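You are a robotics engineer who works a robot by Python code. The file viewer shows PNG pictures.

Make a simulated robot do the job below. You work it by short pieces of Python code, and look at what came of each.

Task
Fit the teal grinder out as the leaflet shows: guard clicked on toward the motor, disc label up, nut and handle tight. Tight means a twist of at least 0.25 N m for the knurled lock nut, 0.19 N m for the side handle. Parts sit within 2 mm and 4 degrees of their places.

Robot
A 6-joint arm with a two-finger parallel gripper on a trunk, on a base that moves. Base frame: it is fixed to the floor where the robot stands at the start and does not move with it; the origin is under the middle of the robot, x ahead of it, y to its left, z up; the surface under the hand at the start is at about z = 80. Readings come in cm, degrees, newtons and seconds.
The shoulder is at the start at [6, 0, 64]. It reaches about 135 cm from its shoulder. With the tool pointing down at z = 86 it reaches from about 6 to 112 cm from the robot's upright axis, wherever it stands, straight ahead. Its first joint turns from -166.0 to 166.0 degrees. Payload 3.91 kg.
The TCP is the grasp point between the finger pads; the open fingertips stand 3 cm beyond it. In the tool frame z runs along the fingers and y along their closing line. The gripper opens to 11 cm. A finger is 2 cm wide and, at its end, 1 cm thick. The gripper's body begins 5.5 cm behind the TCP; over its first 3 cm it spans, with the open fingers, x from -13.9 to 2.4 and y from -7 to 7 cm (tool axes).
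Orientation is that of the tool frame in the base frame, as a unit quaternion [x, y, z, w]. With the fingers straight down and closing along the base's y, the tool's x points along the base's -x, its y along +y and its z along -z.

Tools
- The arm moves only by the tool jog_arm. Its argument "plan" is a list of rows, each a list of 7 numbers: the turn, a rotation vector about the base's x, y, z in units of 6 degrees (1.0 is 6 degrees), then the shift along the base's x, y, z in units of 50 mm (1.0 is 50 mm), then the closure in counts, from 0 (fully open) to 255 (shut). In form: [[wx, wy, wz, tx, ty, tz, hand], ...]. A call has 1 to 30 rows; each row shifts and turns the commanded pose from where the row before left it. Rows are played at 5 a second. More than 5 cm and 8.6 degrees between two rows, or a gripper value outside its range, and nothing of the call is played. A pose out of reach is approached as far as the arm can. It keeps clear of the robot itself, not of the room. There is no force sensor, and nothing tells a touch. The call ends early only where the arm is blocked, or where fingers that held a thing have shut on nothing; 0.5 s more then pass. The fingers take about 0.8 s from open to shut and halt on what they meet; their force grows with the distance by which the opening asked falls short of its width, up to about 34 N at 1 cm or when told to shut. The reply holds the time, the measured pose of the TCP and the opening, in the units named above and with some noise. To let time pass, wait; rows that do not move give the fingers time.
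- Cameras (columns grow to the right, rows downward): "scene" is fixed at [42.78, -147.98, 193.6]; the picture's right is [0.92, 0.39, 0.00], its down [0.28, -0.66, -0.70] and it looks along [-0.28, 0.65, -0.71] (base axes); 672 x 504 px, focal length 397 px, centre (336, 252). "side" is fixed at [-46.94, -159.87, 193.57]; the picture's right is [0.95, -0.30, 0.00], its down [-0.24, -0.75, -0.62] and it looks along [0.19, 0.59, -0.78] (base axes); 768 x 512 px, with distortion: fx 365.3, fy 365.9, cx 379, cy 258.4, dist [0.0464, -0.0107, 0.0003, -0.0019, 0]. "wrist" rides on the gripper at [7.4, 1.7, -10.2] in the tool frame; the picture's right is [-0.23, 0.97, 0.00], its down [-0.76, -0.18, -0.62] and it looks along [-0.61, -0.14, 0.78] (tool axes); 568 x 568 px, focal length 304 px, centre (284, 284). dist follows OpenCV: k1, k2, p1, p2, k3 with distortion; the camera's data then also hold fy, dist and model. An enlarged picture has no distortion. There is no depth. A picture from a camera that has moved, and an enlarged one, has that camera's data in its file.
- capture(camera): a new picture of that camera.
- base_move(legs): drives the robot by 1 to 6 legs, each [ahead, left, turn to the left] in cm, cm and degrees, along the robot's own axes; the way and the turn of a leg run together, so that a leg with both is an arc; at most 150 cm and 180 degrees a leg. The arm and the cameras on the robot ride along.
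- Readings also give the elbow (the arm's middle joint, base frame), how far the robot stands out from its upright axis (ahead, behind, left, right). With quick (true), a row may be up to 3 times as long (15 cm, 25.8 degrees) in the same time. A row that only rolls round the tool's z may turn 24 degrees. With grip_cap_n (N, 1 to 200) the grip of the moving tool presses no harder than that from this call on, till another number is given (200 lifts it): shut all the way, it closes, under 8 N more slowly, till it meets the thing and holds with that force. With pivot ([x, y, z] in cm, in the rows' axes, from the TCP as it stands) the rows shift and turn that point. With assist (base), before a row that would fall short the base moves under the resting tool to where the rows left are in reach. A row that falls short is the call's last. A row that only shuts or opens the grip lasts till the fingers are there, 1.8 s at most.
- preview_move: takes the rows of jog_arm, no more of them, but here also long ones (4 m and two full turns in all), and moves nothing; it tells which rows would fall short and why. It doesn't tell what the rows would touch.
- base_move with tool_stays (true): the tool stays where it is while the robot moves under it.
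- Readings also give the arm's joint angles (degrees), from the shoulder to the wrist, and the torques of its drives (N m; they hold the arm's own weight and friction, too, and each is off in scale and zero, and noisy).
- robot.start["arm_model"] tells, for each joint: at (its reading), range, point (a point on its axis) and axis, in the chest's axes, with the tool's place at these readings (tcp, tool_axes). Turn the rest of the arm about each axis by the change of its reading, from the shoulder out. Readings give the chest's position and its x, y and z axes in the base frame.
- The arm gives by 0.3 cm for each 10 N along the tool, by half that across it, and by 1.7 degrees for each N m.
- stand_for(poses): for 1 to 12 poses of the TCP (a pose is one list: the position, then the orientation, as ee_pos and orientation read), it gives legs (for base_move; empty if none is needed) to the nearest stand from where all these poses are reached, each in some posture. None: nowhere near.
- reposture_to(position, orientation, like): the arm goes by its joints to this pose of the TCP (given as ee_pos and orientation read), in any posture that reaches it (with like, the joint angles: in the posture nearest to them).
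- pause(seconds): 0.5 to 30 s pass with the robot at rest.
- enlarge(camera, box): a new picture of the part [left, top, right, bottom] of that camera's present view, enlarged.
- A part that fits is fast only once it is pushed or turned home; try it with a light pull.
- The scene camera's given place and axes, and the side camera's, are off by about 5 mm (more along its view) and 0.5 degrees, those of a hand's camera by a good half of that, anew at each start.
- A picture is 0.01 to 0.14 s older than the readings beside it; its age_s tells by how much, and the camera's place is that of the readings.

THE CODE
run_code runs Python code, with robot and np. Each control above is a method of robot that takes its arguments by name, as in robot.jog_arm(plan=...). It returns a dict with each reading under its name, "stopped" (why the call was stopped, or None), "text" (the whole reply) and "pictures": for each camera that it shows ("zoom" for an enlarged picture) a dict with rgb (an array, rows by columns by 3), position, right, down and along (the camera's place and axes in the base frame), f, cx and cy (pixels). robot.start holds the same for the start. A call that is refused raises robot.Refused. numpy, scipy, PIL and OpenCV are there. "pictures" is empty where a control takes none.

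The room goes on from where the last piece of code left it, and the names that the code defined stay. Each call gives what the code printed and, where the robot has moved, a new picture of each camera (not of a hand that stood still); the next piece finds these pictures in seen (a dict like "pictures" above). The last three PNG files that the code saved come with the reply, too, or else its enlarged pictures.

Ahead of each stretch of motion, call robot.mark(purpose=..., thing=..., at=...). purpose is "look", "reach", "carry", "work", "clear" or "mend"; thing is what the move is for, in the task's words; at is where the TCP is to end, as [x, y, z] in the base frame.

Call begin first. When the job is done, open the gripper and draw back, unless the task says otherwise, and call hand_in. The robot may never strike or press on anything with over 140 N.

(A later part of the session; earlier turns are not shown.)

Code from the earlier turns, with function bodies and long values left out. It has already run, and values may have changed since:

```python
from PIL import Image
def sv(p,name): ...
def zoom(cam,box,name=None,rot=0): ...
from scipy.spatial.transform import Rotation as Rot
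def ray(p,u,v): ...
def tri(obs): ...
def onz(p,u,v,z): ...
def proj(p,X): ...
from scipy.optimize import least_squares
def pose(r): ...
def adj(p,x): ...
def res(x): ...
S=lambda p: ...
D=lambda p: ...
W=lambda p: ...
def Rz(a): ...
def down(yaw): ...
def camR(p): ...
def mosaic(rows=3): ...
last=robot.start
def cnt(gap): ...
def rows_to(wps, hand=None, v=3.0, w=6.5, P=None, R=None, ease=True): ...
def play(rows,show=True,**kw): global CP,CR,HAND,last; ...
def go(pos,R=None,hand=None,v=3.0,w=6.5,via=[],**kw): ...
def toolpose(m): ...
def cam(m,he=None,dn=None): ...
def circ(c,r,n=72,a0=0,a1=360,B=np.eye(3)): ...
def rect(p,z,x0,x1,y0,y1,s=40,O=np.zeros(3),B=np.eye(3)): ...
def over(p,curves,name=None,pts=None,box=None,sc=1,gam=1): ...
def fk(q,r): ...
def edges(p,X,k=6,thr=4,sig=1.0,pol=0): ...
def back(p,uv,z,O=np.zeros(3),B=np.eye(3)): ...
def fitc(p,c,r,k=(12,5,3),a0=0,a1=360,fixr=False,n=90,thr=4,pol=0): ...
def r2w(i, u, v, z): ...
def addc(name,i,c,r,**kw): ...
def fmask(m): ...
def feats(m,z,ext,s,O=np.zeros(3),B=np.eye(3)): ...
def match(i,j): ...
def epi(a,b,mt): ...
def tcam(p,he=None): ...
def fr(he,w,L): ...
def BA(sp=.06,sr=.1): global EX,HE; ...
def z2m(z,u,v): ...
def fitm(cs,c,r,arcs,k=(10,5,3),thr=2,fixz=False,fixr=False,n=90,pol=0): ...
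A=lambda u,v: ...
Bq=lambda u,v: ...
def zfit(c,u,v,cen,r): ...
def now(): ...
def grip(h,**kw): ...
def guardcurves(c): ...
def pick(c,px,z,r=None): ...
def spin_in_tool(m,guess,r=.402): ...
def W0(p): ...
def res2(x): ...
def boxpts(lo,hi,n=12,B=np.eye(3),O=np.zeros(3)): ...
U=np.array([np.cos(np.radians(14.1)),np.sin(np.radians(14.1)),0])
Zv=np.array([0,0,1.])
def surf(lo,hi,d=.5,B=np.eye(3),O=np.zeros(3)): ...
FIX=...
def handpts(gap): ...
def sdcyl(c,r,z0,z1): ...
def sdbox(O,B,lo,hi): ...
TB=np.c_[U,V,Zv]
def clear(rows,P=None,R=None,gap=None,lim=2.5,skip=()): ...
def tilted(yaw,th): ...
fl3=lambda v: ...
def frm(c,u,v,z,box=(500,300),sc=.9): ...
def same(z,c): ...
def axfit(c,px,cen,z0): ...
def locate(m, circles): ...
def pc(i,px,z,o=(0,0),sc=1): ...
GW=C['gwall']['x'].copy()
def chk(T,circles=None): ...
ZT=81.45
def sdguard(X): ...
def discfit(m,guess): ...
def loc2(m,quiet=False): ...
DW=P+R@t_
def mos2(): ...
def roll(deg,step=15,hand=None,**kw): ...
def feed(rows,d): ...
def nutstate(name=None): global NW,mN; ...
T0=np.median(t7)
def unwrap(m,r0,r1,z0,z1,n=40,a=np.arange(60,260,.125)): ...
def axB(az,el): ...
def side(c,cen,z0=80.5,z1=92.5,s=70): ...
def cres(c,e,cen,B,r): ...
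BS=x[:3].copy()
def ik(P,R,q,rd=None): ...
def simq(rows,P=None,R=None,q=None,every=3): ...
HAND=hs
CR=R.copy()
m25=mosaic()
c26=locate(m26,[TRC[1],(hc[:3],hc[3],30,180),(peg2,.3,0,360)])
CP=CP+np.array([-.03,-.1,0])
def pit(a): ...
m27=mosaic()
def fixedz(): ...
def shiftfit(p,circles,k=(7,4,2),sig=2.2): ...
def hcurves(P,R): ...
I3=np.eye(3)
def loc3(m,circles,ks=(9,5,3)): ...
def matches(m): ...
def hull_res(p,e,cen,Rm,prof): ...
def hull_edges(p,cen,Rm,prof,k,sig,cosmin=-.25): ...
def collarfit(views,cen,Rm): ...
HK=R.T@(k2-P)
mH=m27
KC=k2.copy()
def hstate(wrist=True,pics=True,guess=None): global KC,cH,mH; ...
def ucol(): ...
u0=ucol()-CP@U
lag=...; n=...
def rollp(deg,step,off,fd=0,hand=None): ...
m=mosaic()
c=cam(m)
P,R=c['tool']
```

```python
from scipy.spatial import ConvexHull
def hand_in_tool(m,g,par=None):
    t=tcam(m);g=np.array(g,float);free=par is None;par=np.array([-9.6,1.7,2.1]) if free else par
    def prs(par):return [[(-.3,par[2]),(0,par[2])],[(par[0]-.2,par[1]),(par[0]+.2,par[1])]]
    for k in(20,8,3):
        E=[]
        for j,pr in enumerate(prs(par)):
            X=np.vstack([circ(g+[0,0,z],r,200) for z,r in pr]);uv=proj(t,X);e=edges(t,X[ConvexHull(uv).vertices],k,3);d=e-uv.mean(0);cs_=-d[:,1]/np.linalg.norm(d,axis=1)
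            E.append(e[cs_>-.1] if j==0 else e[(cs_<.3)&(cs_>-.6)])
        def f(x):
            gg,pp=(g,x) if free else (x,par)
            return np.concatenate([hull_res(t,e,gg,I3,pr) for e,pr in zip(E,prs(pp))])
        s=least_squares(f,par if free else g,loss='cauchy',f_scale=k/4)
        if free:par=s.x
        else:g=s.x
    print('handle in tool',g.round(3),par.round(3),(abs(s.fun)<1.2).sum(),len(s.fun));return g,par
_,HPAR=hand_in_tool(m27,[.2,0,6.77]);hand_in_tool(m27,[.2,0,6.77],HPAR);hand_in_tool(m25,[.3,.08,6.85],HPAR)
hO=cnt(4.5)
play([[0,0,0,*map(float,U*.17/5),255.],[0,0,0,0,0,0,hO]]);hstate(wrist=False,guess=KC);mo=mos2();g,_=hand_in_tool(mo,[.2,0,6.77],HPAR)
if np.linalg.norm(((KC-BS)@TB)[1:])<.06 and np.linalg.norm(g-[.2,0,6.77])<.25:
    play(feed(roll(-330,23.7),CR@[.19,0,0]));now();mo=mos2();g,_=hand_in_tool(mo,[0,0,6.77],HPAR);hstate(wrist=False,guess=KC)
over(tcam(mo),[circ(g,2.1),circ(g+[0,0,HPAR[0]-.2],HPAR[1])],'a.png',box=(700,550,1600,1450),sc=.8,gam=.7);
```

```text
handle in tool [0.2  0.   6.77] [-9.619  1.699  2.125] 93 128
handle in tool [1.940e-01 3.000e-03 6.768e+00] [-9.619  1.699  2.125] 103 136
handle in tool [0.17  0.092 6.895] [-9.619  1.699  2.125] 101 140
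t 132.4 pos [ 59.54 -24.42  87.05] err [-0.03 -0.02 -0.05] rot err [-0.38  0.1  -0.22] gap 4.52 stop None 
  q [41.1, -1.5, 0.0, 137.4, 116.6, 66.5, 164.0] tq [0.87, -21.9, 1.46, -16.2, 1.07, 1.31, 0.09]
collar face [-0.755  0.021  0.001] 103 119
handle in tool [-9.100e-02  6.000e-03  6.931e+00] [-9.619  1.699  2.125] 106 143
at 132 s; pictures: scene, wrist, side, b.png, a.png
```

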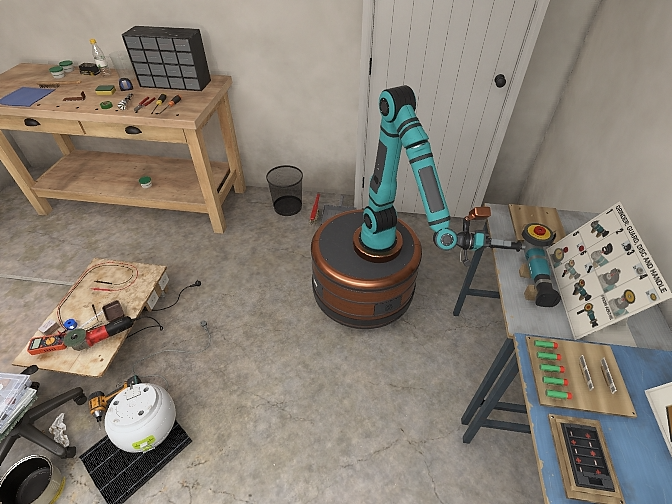

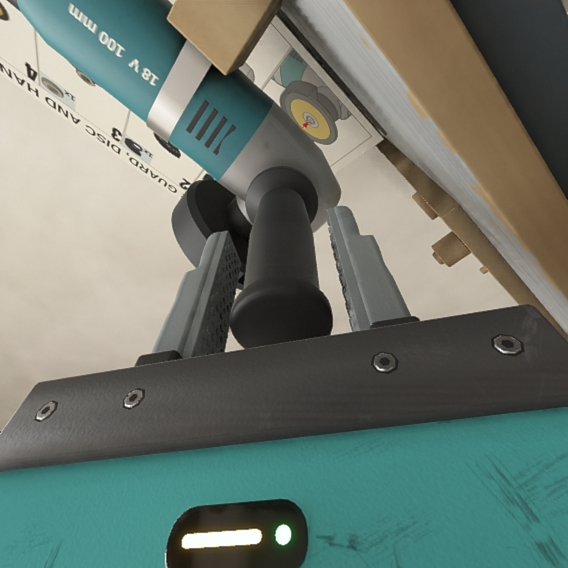

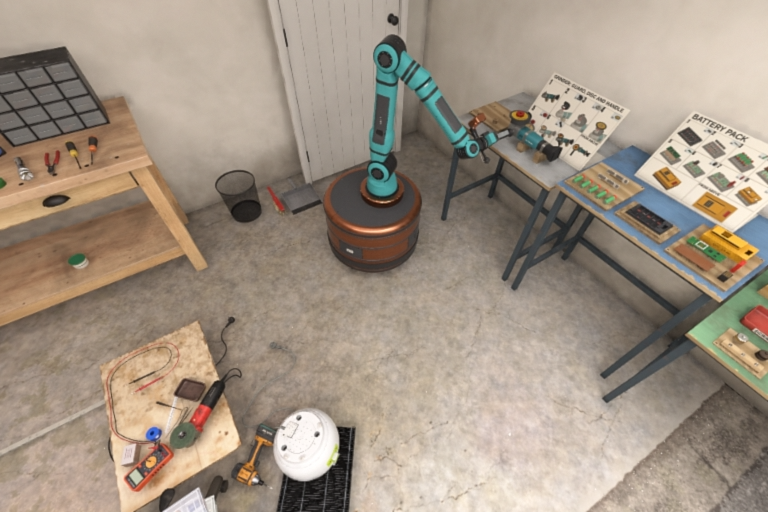

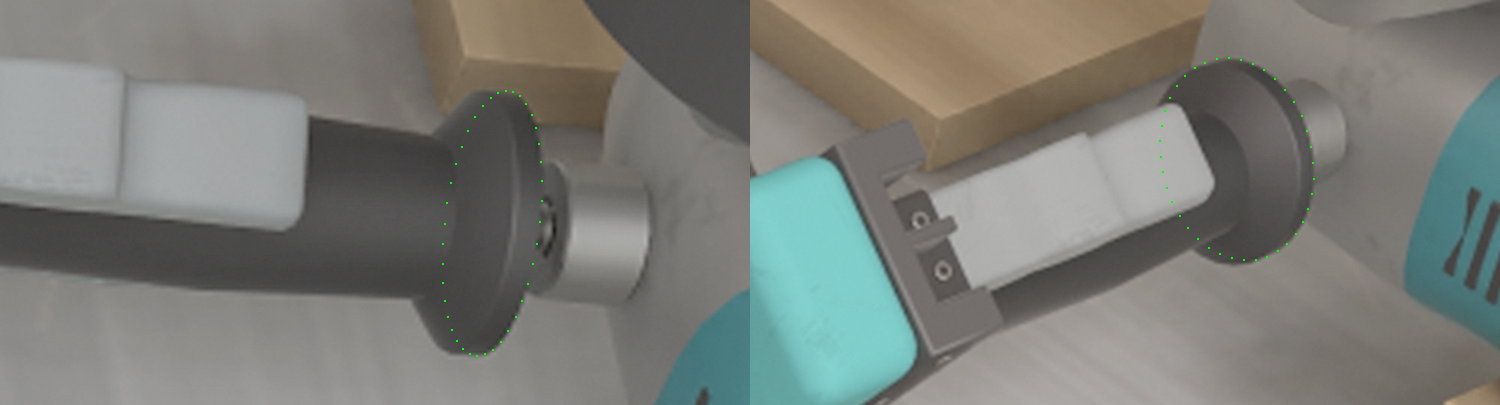

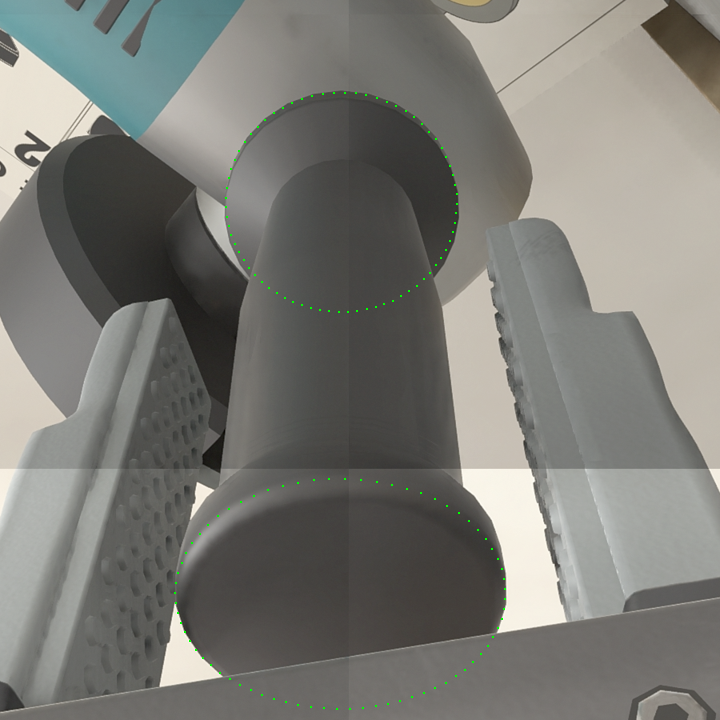

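```python
Ra=CR.copy();ga_=g.copy()
play(roll(-330,23.7));now();mo=mosaic();g,_=hand_in_tool(mo,g,HPAR);hstate(wrist=False,guess=KC)
print('offsets v,z',((Ra@(ga_*[1,1,0]))@TB).round(3),((CR@(g*[1,1,0]))@TB).round(3))
over(tcam(mo),[circ(g,2.1),circ(g+[0,0,HPAR[0]-.2],HPAR[1])],'a.png',box=(700,550,1600,1450),sc=.8,gam=.7);
```

```text
t 136.0 pos [ 59.55 -24.42  87.  ] err [-0.02 -0.02 -0.1 ] rot err [-0.17 -0.14  0.21] gap 4.52 stop None 
  q [41.3, -1.2, 0.0, 137.3, 116.2, 67.1, -165.8] tq [1.01, -22.32, 2.11, -16.67, 1.13, 1.44, 0.07]
cam-tool [ 59.49 -24.46  87.12] d [-0.08 -0.07  0.02] drot [-0.19  0.02  0.4 ]
handle in tool [-0.047 -0.045  6.875] [-9.619  1.699  2.125] 78 123
collar face [-0.755  0.022  0.   ] 104 120
offsets v,z [-0.     0.077  0.049] [-0.    -0.023  0.061]
at 136 s; pictures: scene, wrist, side, b.png, a.png
```

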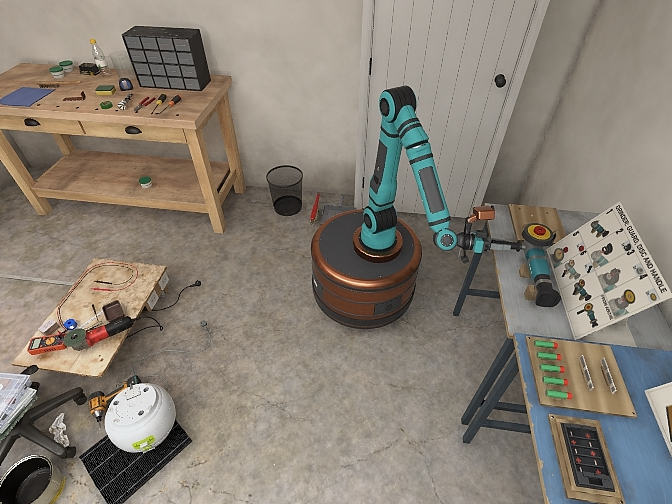

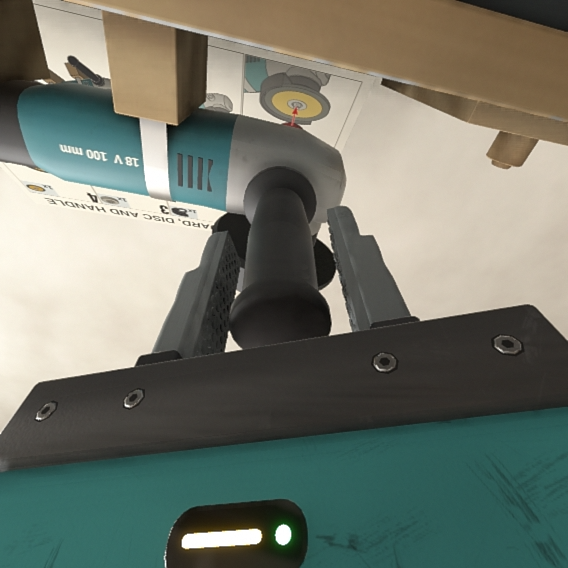

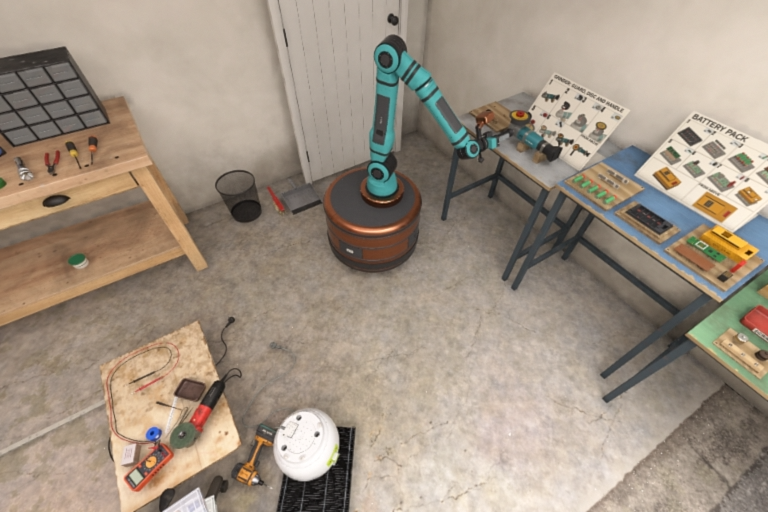

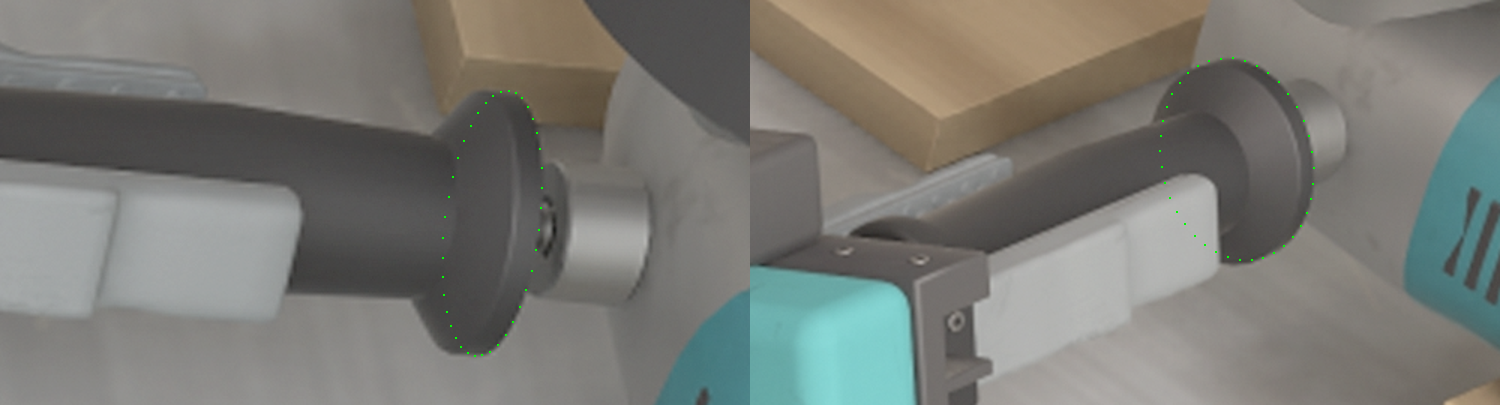

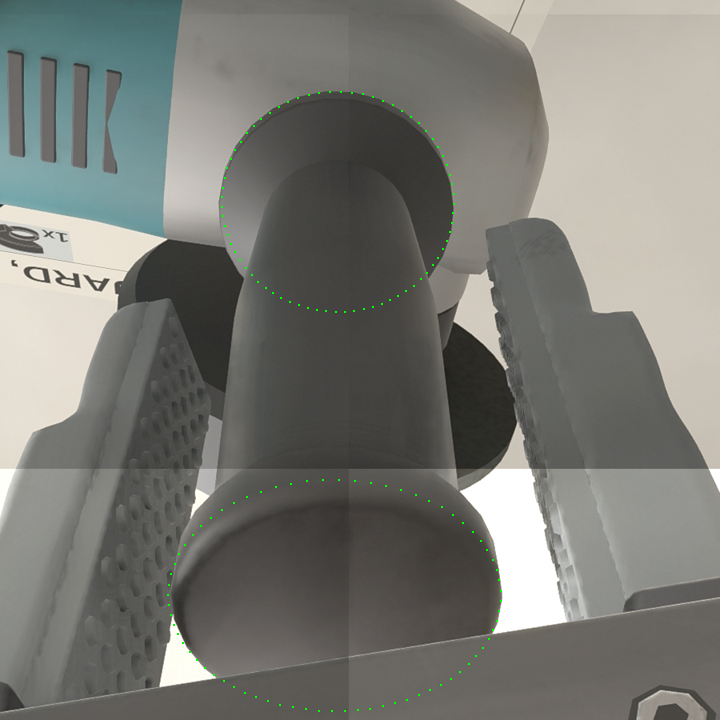

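```python
def gapH():return -((KC-BS)@U)
def stroke(deg=330,**kw):
    g0=gapH();r=play([[0,0,0,0,0,0,255.]]+feed(roll(deg,22,hand=255.),U*.125*deg/360),**kw);hstate(wrist=False,guess=KC+U*.125*deg/360)
    return abs(g0-gapH()-.125*deg/360)<.04 and abs(r['joint torques'][6]-T0)<.35 and not r['stopped']
def windback(deg=330,d=np.zeros(3)):
    global g
    play([[0,0,0,0,0,0,hO]]+feed(roll(-deg,23.7,hand=hO),d),show=False);g,_=hand_in_tool(mos2(),g,HPAR);print('  free tq',last['joint torques'])
ok=stroke(grip_cap_n=20);n=1
while ok and n<3:
    windback(d=Zv*.03*(n==1));ok=np.linalg.norm(g[:2])<.2 and stroke();n+=1
print(ok,n,gapH())
```

```text
t 140.6 pos [ 59.79 -24.47  87.05] err [ 0.11 -0.1  -0.05] rot err [-0.16  0.38  0.11] gap 3.26 stop None 
  q [41.0, -1.3, 0.0, 137.2, 116.2, 66.4, 164.5] tq [0.24, -24.68, 2.47, -18.95, 1.9, 1.77, 0.15]
collar face [-0.641  0.018  0.002] 103 120
handle in tool [-0.054 -0.076  6.855] [-9.619  1.699  2.125] 105 150
  free tq [0.69, -23.04, 1.94, -16.08, 1.07, 1.4, 0.07]
t 149.1 pos [ 59.85 -24.42  86.92] err [ 0.06 -0.08 -0.21] rot err [-0.3   0.29 -0.04] gap 3.26 stop None 
  q [40.9, -1.3, 0.0, 137.2, 116.6, 66.3, 164.3] tq [1.8, -24.11, 2.19, -20.54, 2.27, 1.49, 0.12]
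collar face [-0.524  0.018 -0.001] 111 124
handle in tool [-0.04  -0.011  6.844] [-9.619  1.699  2.125] 100 138
  free tq [0.06, -23.8, 2.26, -16.97, 1.15, 1.24, 0.01]
t 157.5 pos [ 59.98 -24.34  86.95] err [ 0.08 -0.03 -0.18] rot err [-0.1   0.17  0.21] gap 3.28 stop None 
  q [40.8, -1.1, 0.0, 137.0, 116.5, 66.5, 164.3] tq [2.59, -25.46, 2.49, -19.5, 2.05, 1.68, 0.26]
collar face [-0.406  0.024 -0.003] 98 114
True 3 0.4058005808889252
at 157 s; pictures: scene, wrist, side, b.png
```

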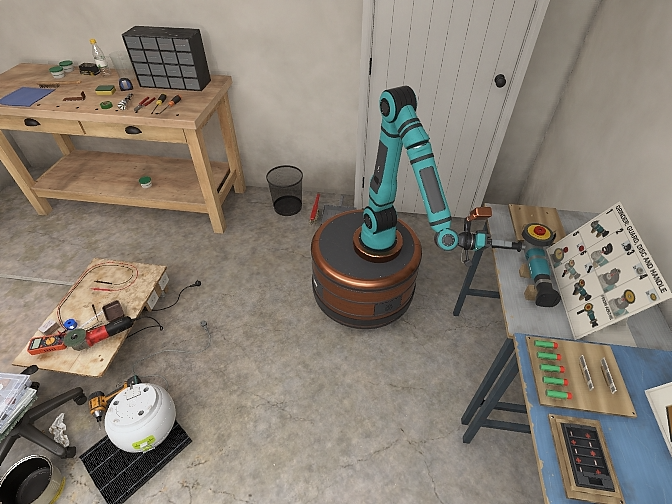

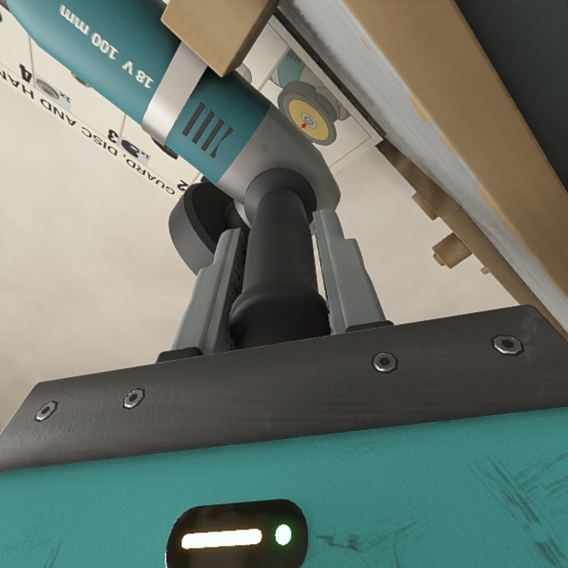

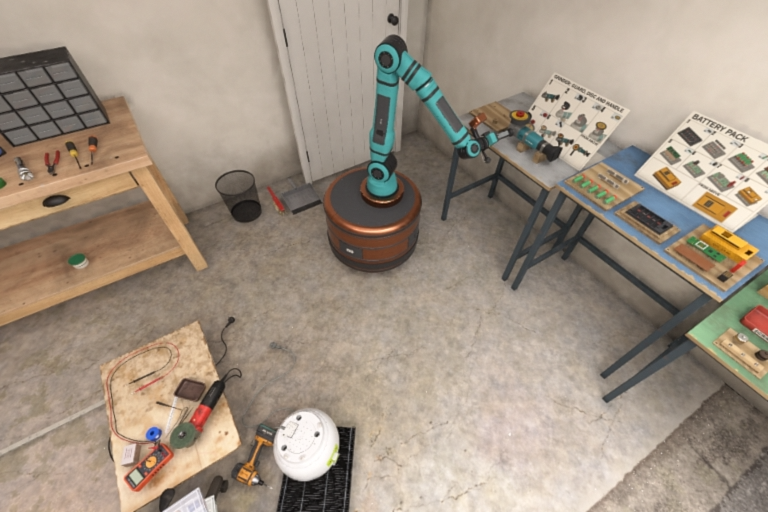

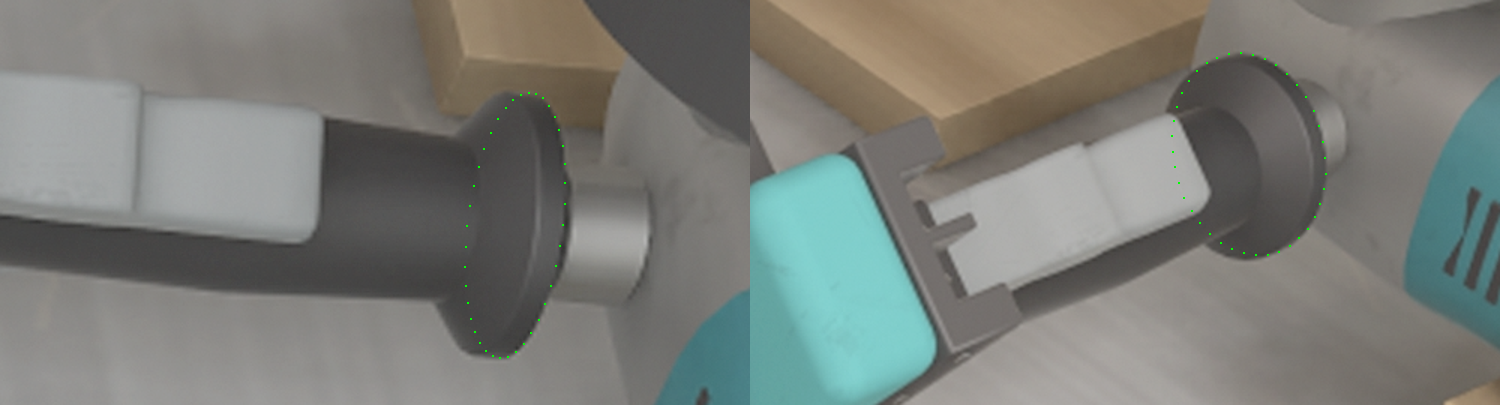

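```python
def tw(r=None):
    r=r or last;return r['joint torques'][6]-(T0-.17*np.cos(np.radians(r['joint angles'][6]+51)))
def stroke(deg=330,close=True,step=22,**kw):
    g0=gapH();r=play([[0,0,0,0,0,0,255.]]*close+feed(roll(deg,step,hand=255.),U*.125*deg/360),**kw);hstate(wrist=False,guess=KC+U*.125*deg/360);print('  twist',round(tw(),2))
    return abs(g0-gapH()-.125*deg/360)<.03 and tw()<.28 and not r['stopped']
ok=True
for n in range(2):
    if ok:windback();ok=np.linalg.norm(g[:2])<.2 and stroke()
if ok:windback();ok=stroke(220)
if ok:ok=stroke(110,False,14)
print(ok,gapH())
```

```text
handle in tool [-0.109  0.063  6.808] [-9.619  1.699  2.125] 101 150
  free tq [0.57, -23.65, 2.31, -16.33, 1.02, 1.19, -0.04]
t 166.2 pos [ 60.14 -24.31  87.03] err [ 0.13 -0.02 -0.1 ] rot err [-0.01  0.36  0.03] gap 3.25 stop None 
  q [40.7, -1.1, 0.0, 137.0, 116.8, 66.2, 164.5] tq [1.61, -24.57, 1.94, -20.51, 2.21, 1.6, 0.03]
collar face [-0.288  0.026 -0.005] 113 124
  twist -0.04
handle in tool [-0.079  0.092  6.766] [-9.619  1.699  2.125] 108 141
  free tq [0.71, -23.53, 2.56, -16.01, 1.15, 1.3, -0.15]
t 175.2 pos [ 60.29 -24.35  87.02] err [ 0.16 -0.09 -0.11] rot err [-0.29 -0.33  0.17] gap 3.23 stop None 
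  q [40.6, -0.8, 0.0, 136.9, 117.2, 66.8, 163.6] tq [0.15, -27.42, 2.47, -19.11, 1.93, 1.96, 0.29]
collar face [-0.196  0.028 -0.003] 114 124
  twist 0.22
handle in tool [-0.112  0.111  6.784] [-9.619  1.699  2.125] 110 139
  free tq [0.01, -24.21, 1.68, -16.72, 1.2, 1.3, 0.11]
t 183.2 pos [ 60.39 -24.3   87.14] err [ 0.19 -0.06  0.01] rot err [-0.43 -0.1  -0.33] gap 3.28 stop None 
  q [40.4, -1.0, 0.0, 136.9, 117.5, 66.0, 53.7] tq [0.89, -21.38, 2.3, -15.68, 1.5, 1.04, 0.35]
collar face [-0.197  0.028 -0.007] 115 124
  twist 0.38
False 0.19726948524976665
at 183 s; pictures: scene, wrist, side, b.png
```

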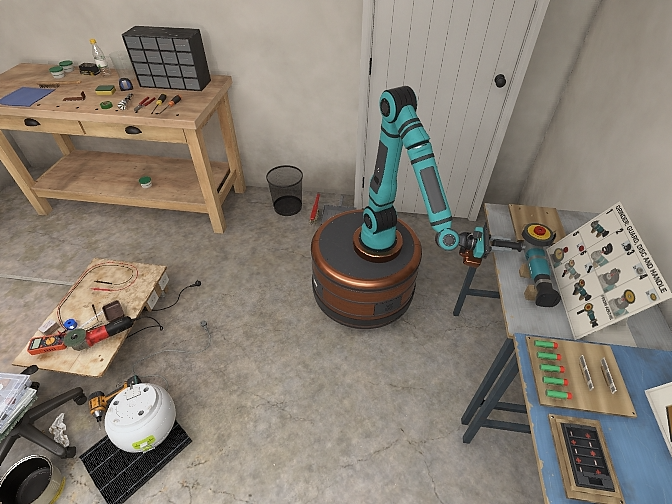

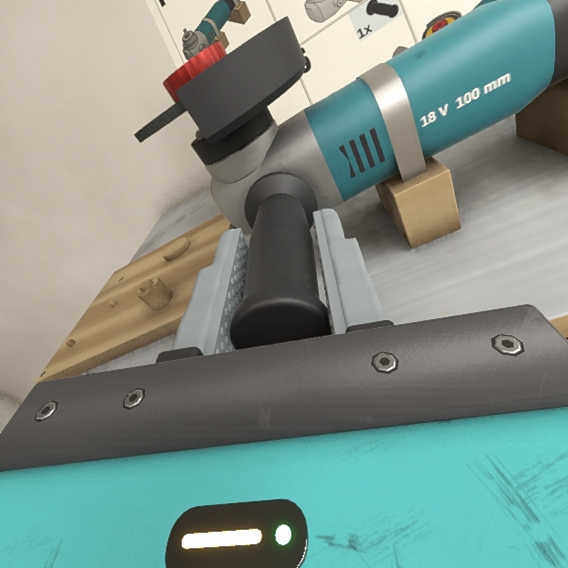

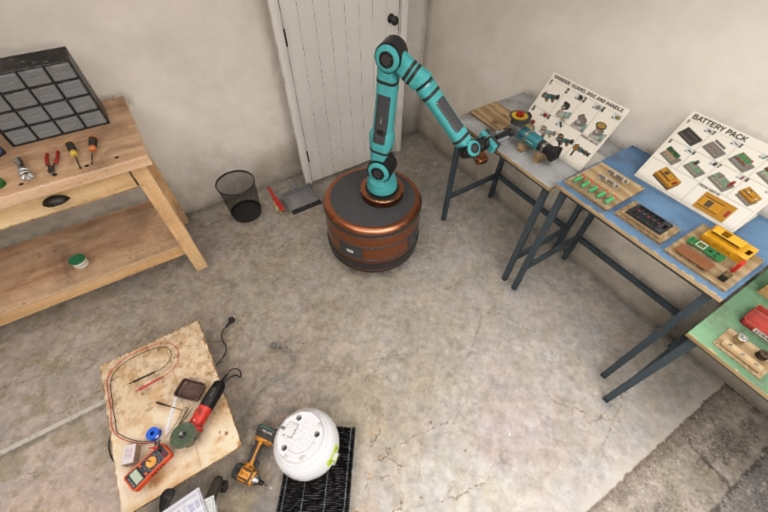

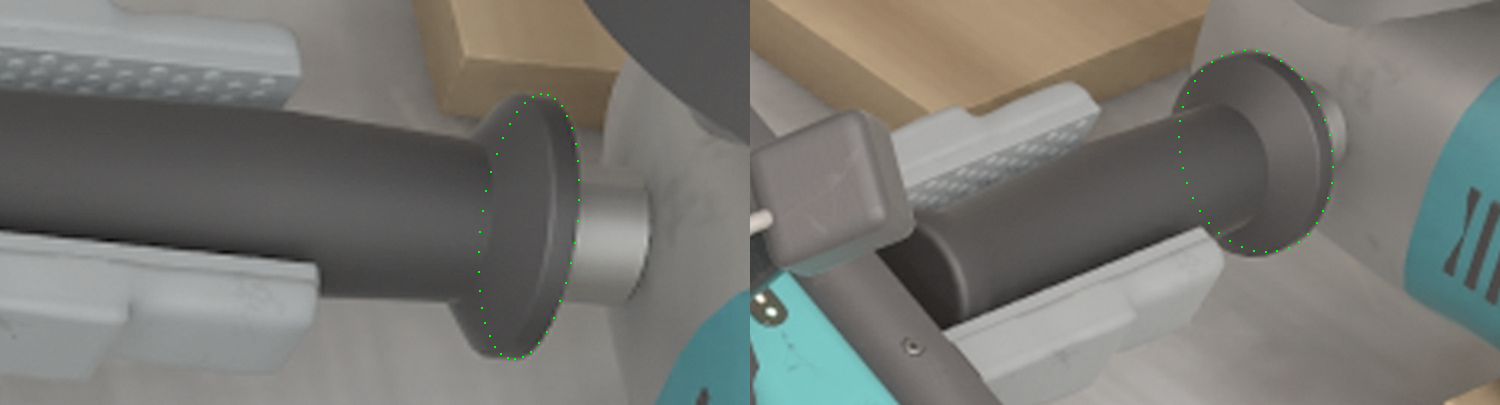

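```python
print('face beyond tracked rim',round((c26['tool'][0][2]-ZT)-HK[2],2))
vals=[tw()]
for i in range(2):
    r=robot.pause(seconds=.5);vals.append(tw(r));print(r['joint torques'],r['joint angles'],r['finger_gap'])
print(np.round(vals,2),np.mean(vals))
m28=mosaic();over(m28,[],'a.png',box=(450,0,1750,1100),sc=.9,gam=.75);
```

```text
face beyond tracked rim 0.23
[1.19, -22.33, 1.51, -14.98, 1.09, 0.85, 0.22] [40.4, -1.0, 0.0, 136.9, 117.4, 65.9, 53.8] 3.28
[0.91, -22.26, 1.98, -15.46, 1.09, 0.75, 0.26] [40.4, -1.0, 0.0, 136.8, 117.4, 65.9, 53.9] 3.28
[0.38 0.25 0.29] 0.30324093191173346
at 184 s; pictures: scene, wrist, side, a.png
```

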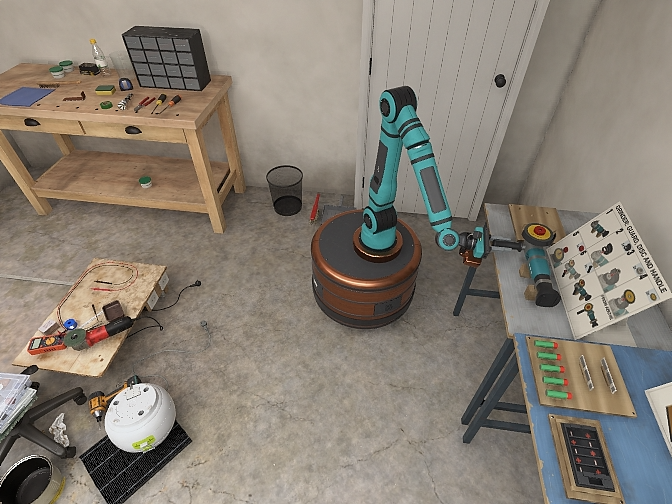

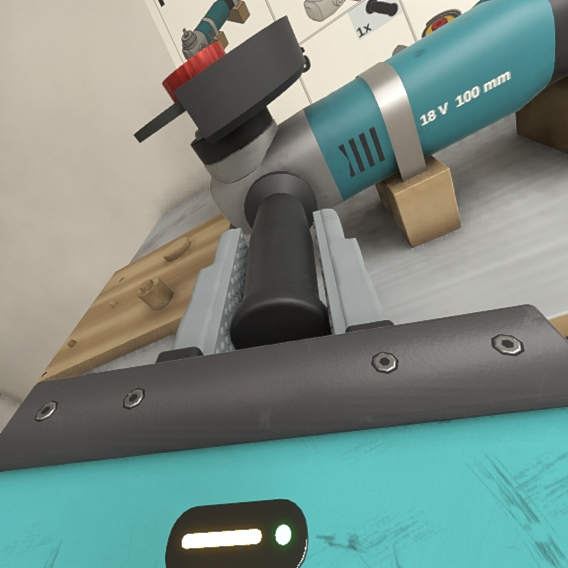

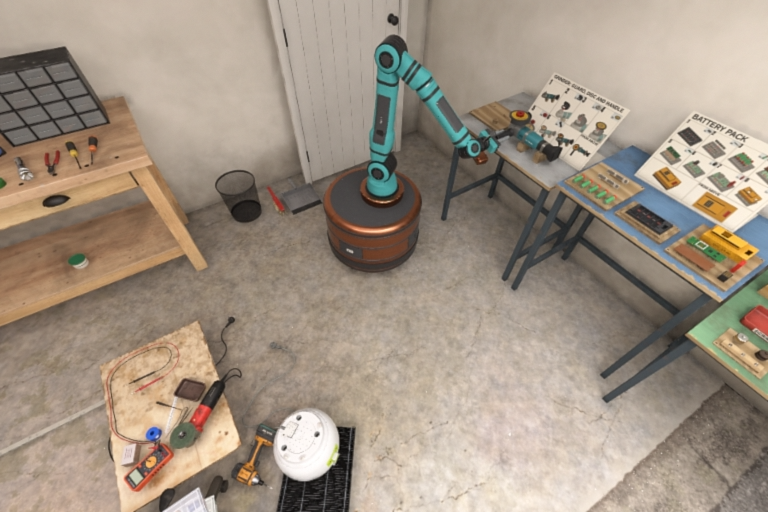

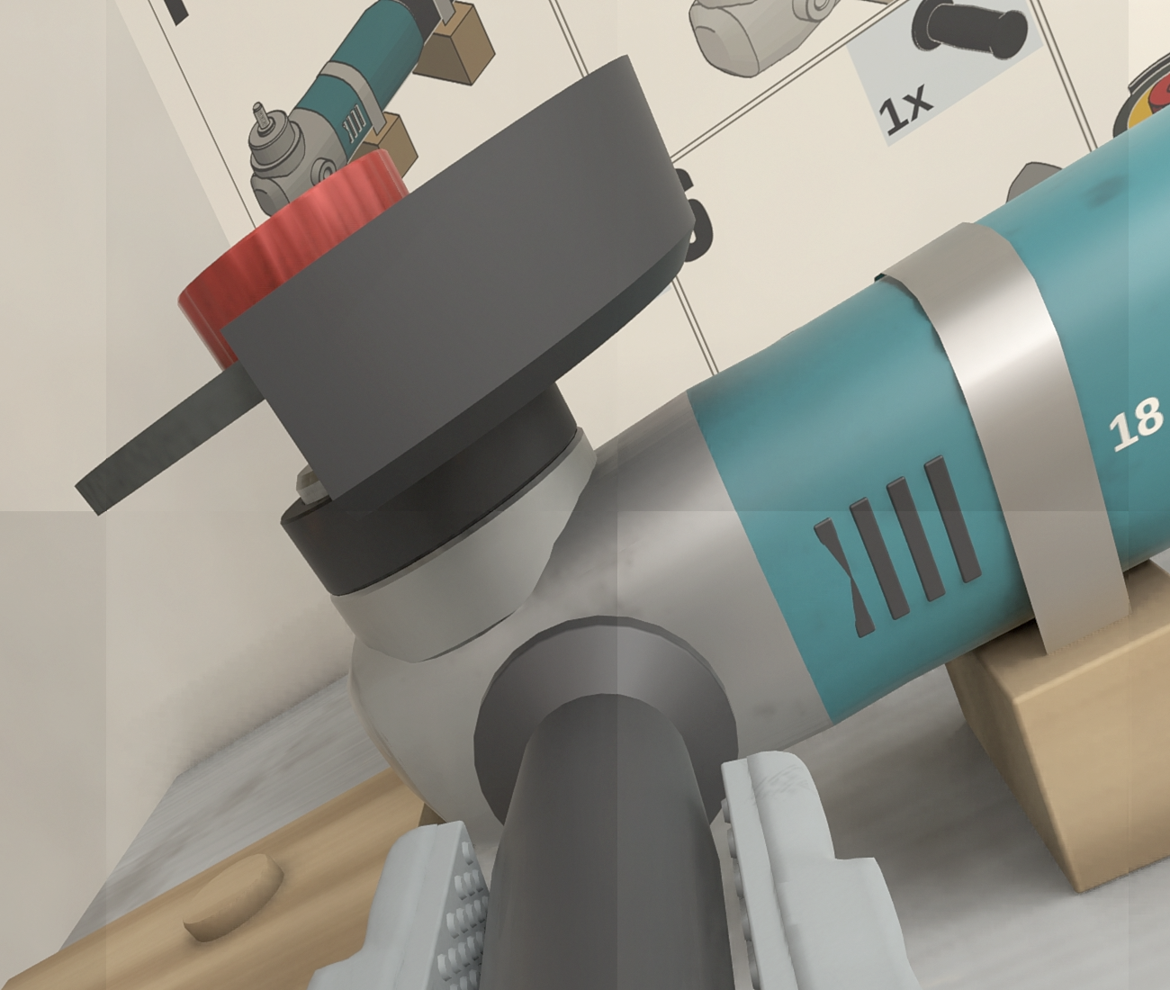

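```python
r=play([[0,0,0,0,0,0,255.]]+roll(14,5),grip_cap_n=200);print('twist',tw());hstate(wrist=False,guess=KC)
m29=mos2()
Image.fromarray(np.hstack([np.array(over(m,[],box=(940,650,1300,950),sc=2.2,gam=.6)) for m in(m28,m29)])).save('a.png')
```

```text
t 185.6 pos [ 60.4  -24.31  87.12] err [ 0.2  -0.07 -0.01] rot err [-1.02 -0.11 -0.05] gap 3.25 stop None 
  q [40.4, -1.0, 0.0, 136.8, 117.1, 66.0, 67.3] tq [-0.5, -21.55, 2.24, -15.2, 1.33, 1.16, 0.64]
twist 0.6294050044619903
collar face [-0.198  0.027 -0.005] 114 124
at 186 s; pictures: scene, wrist, side, b.png, a.png
```

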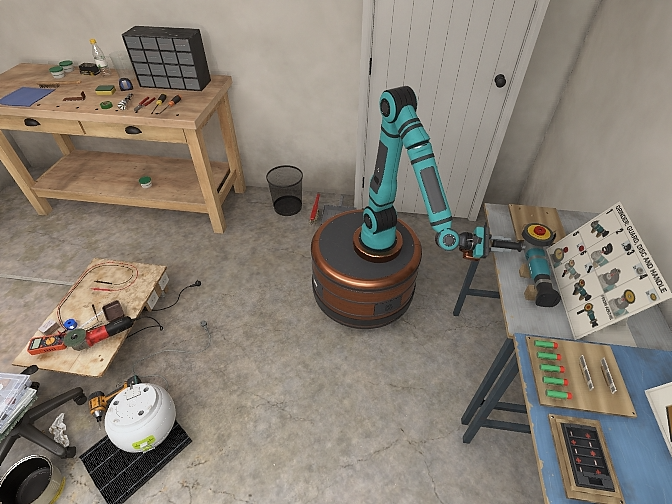

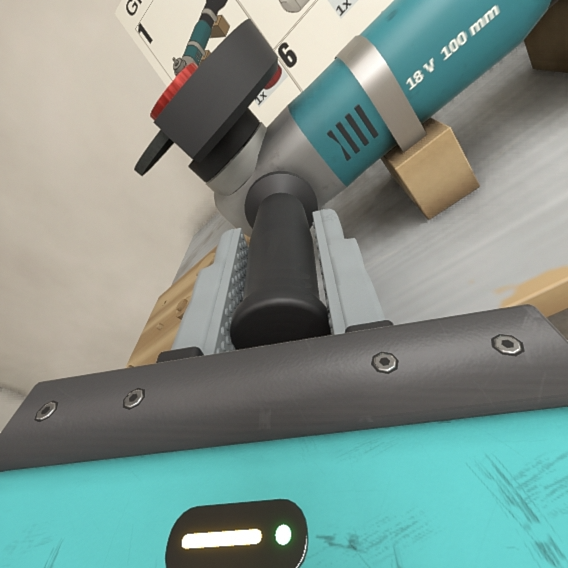

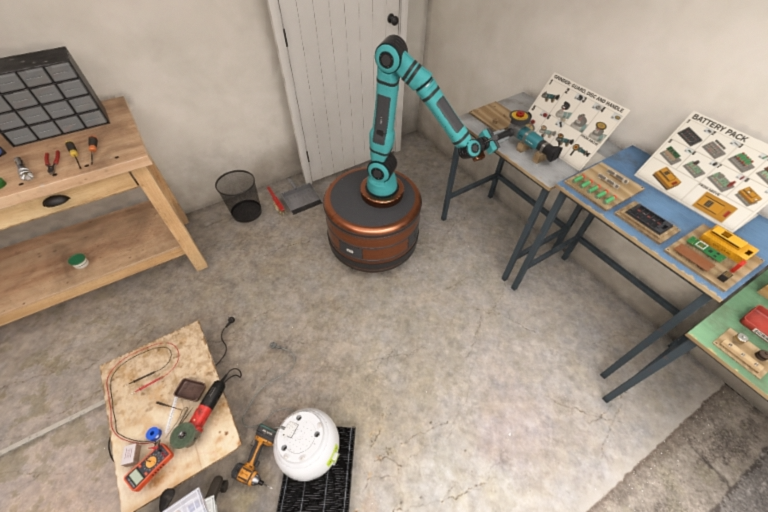

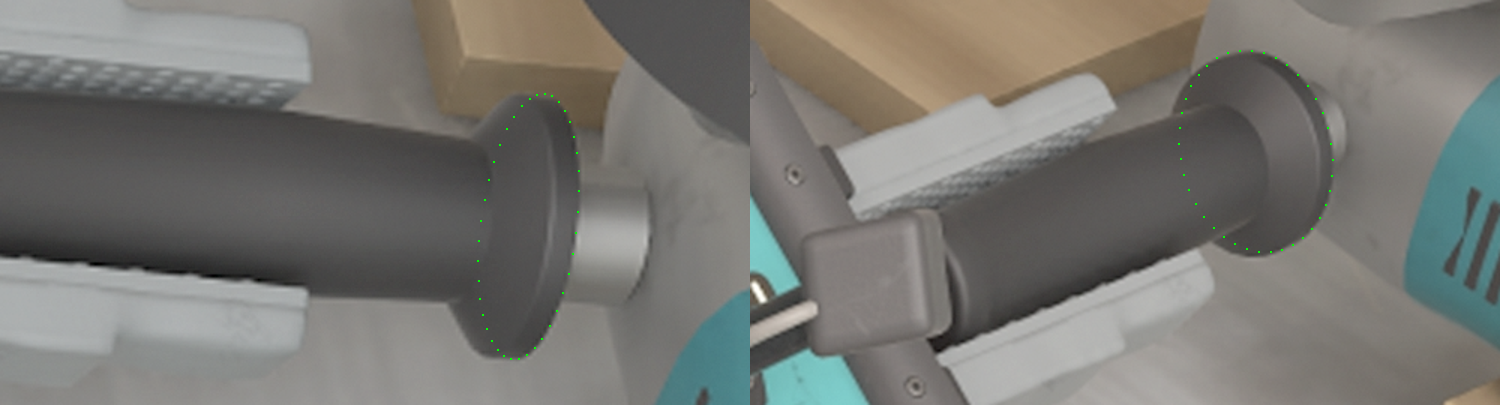

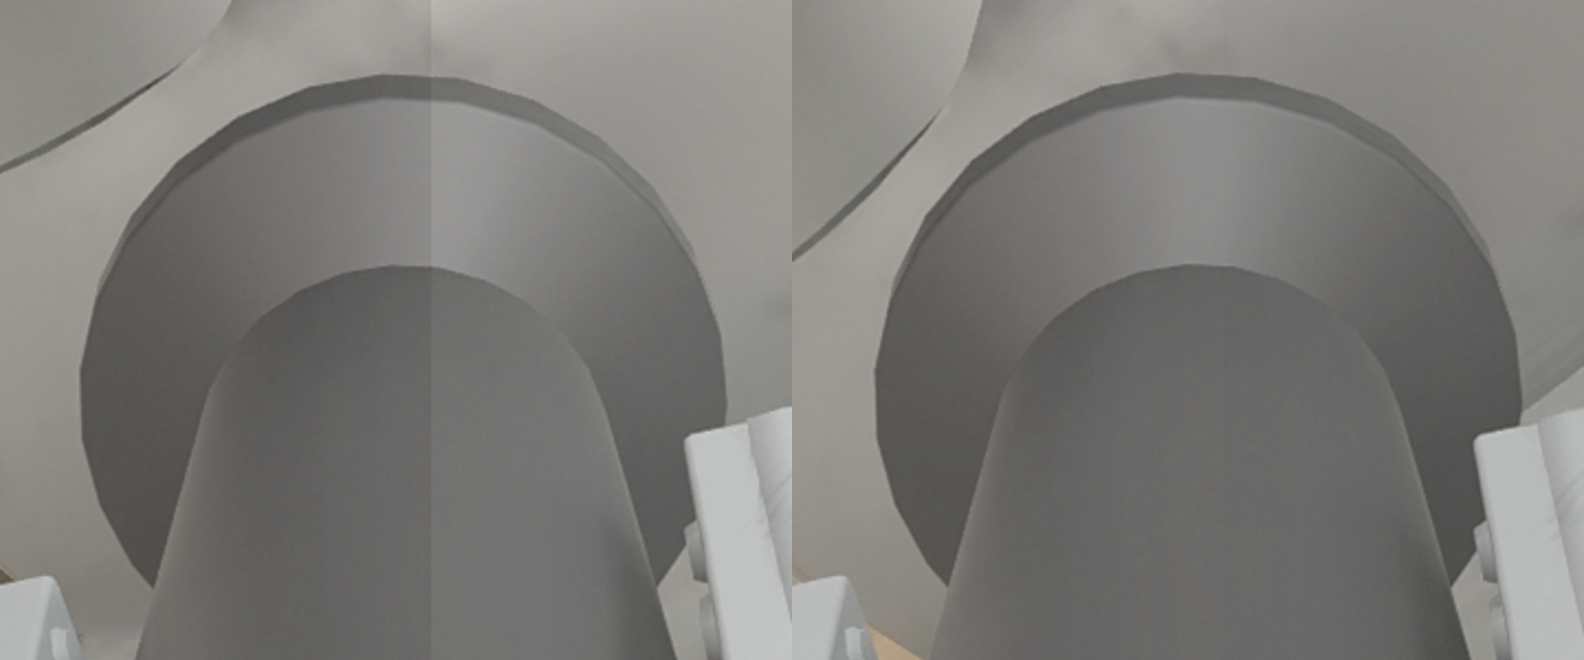

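```python
FIX.pop('held');hs=HAND;HAND=cnt(5.5);END=CP-U*13
rb=rows_to([(END,CR)],0,v=2.6);HAND=hs
clear(rb,skip=('handle',));pv=robot.preview_move(plan=rb)['text'];print(pv)
if 'every row' in pv:
    robot.mark(purpose='clear',thing='side handle',at=fl3(END))
    play([[0,0,0,0,0,0,cnt(5.5)]]+rb);hstate(wrist=False,pics=False,guess=KC)
pa=S(zoom('scene',[485,210,569,273]));pb=D(zoom('side',[480,100,552,148]));sv(pa,'a.png');sv(pb,'b.png')
mf=mosaic();mf['dn']=mH['dn'];over(mf,[],'c.png',box=(450,0,1750,1200),sc=.7,gam=.8);
```

```text
6 rows {}
every row is in reach
t 187.7 pos [ 47.74 -27.42  87.14] err [ 0.15 -0.01  0.01] rot err [ 0.18  0.42 -0.2 ] gap 10.99 stop None 
  q [56.1, -6.8, 0.0, 142.7, 104.4, 76.1, 72.5] tq [0.63, -16.92, 1.8, -15.83, 1.35, 1.3, 0.01]
collar face [-0.199  0.026 -0.005] 116 124
at 188 s; pictures: scene, wrist, side, a.png, b.png, c.png
```

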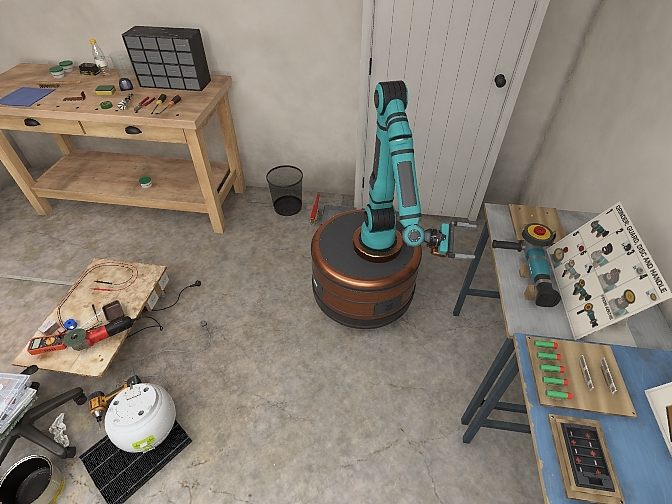

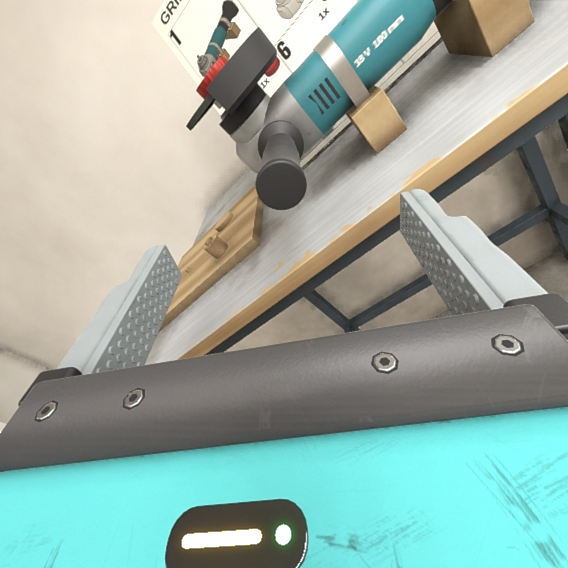

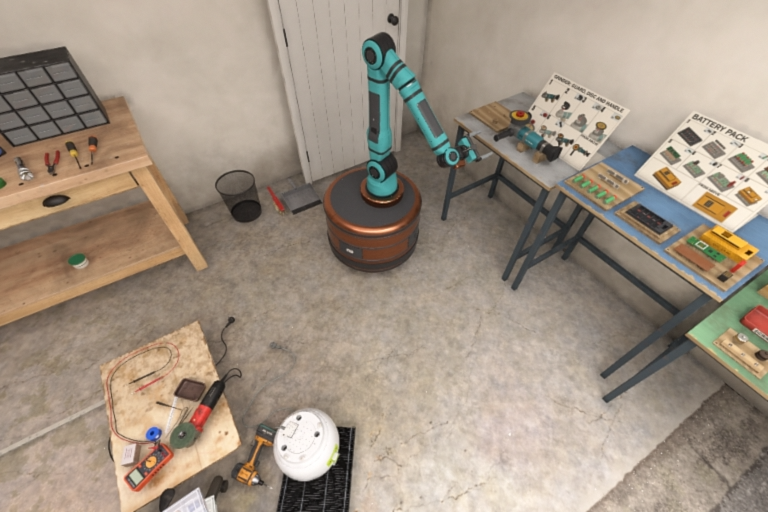

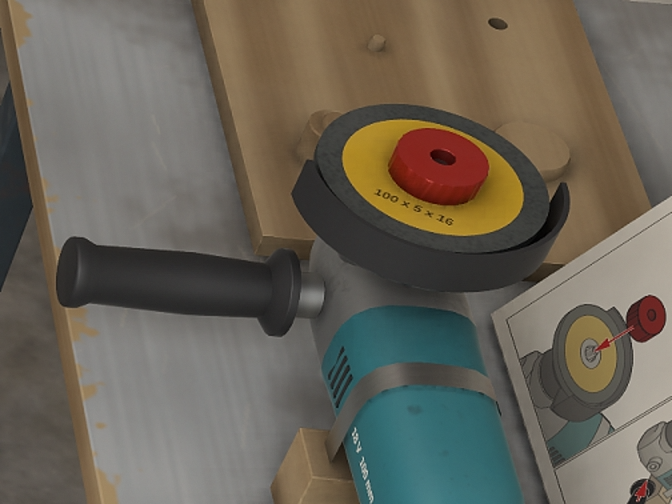

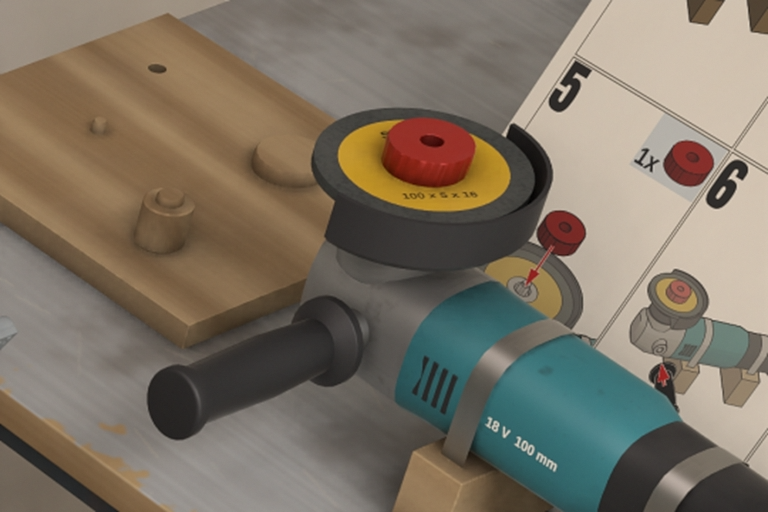

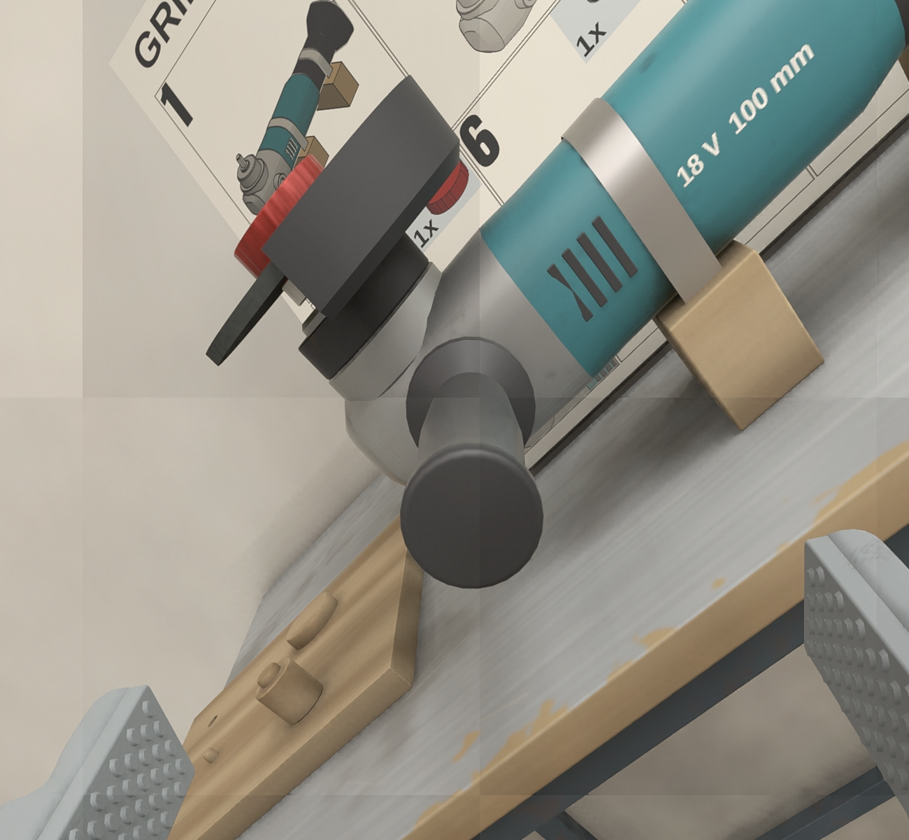

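Request:
hand_in()

```text
Handed in.
```

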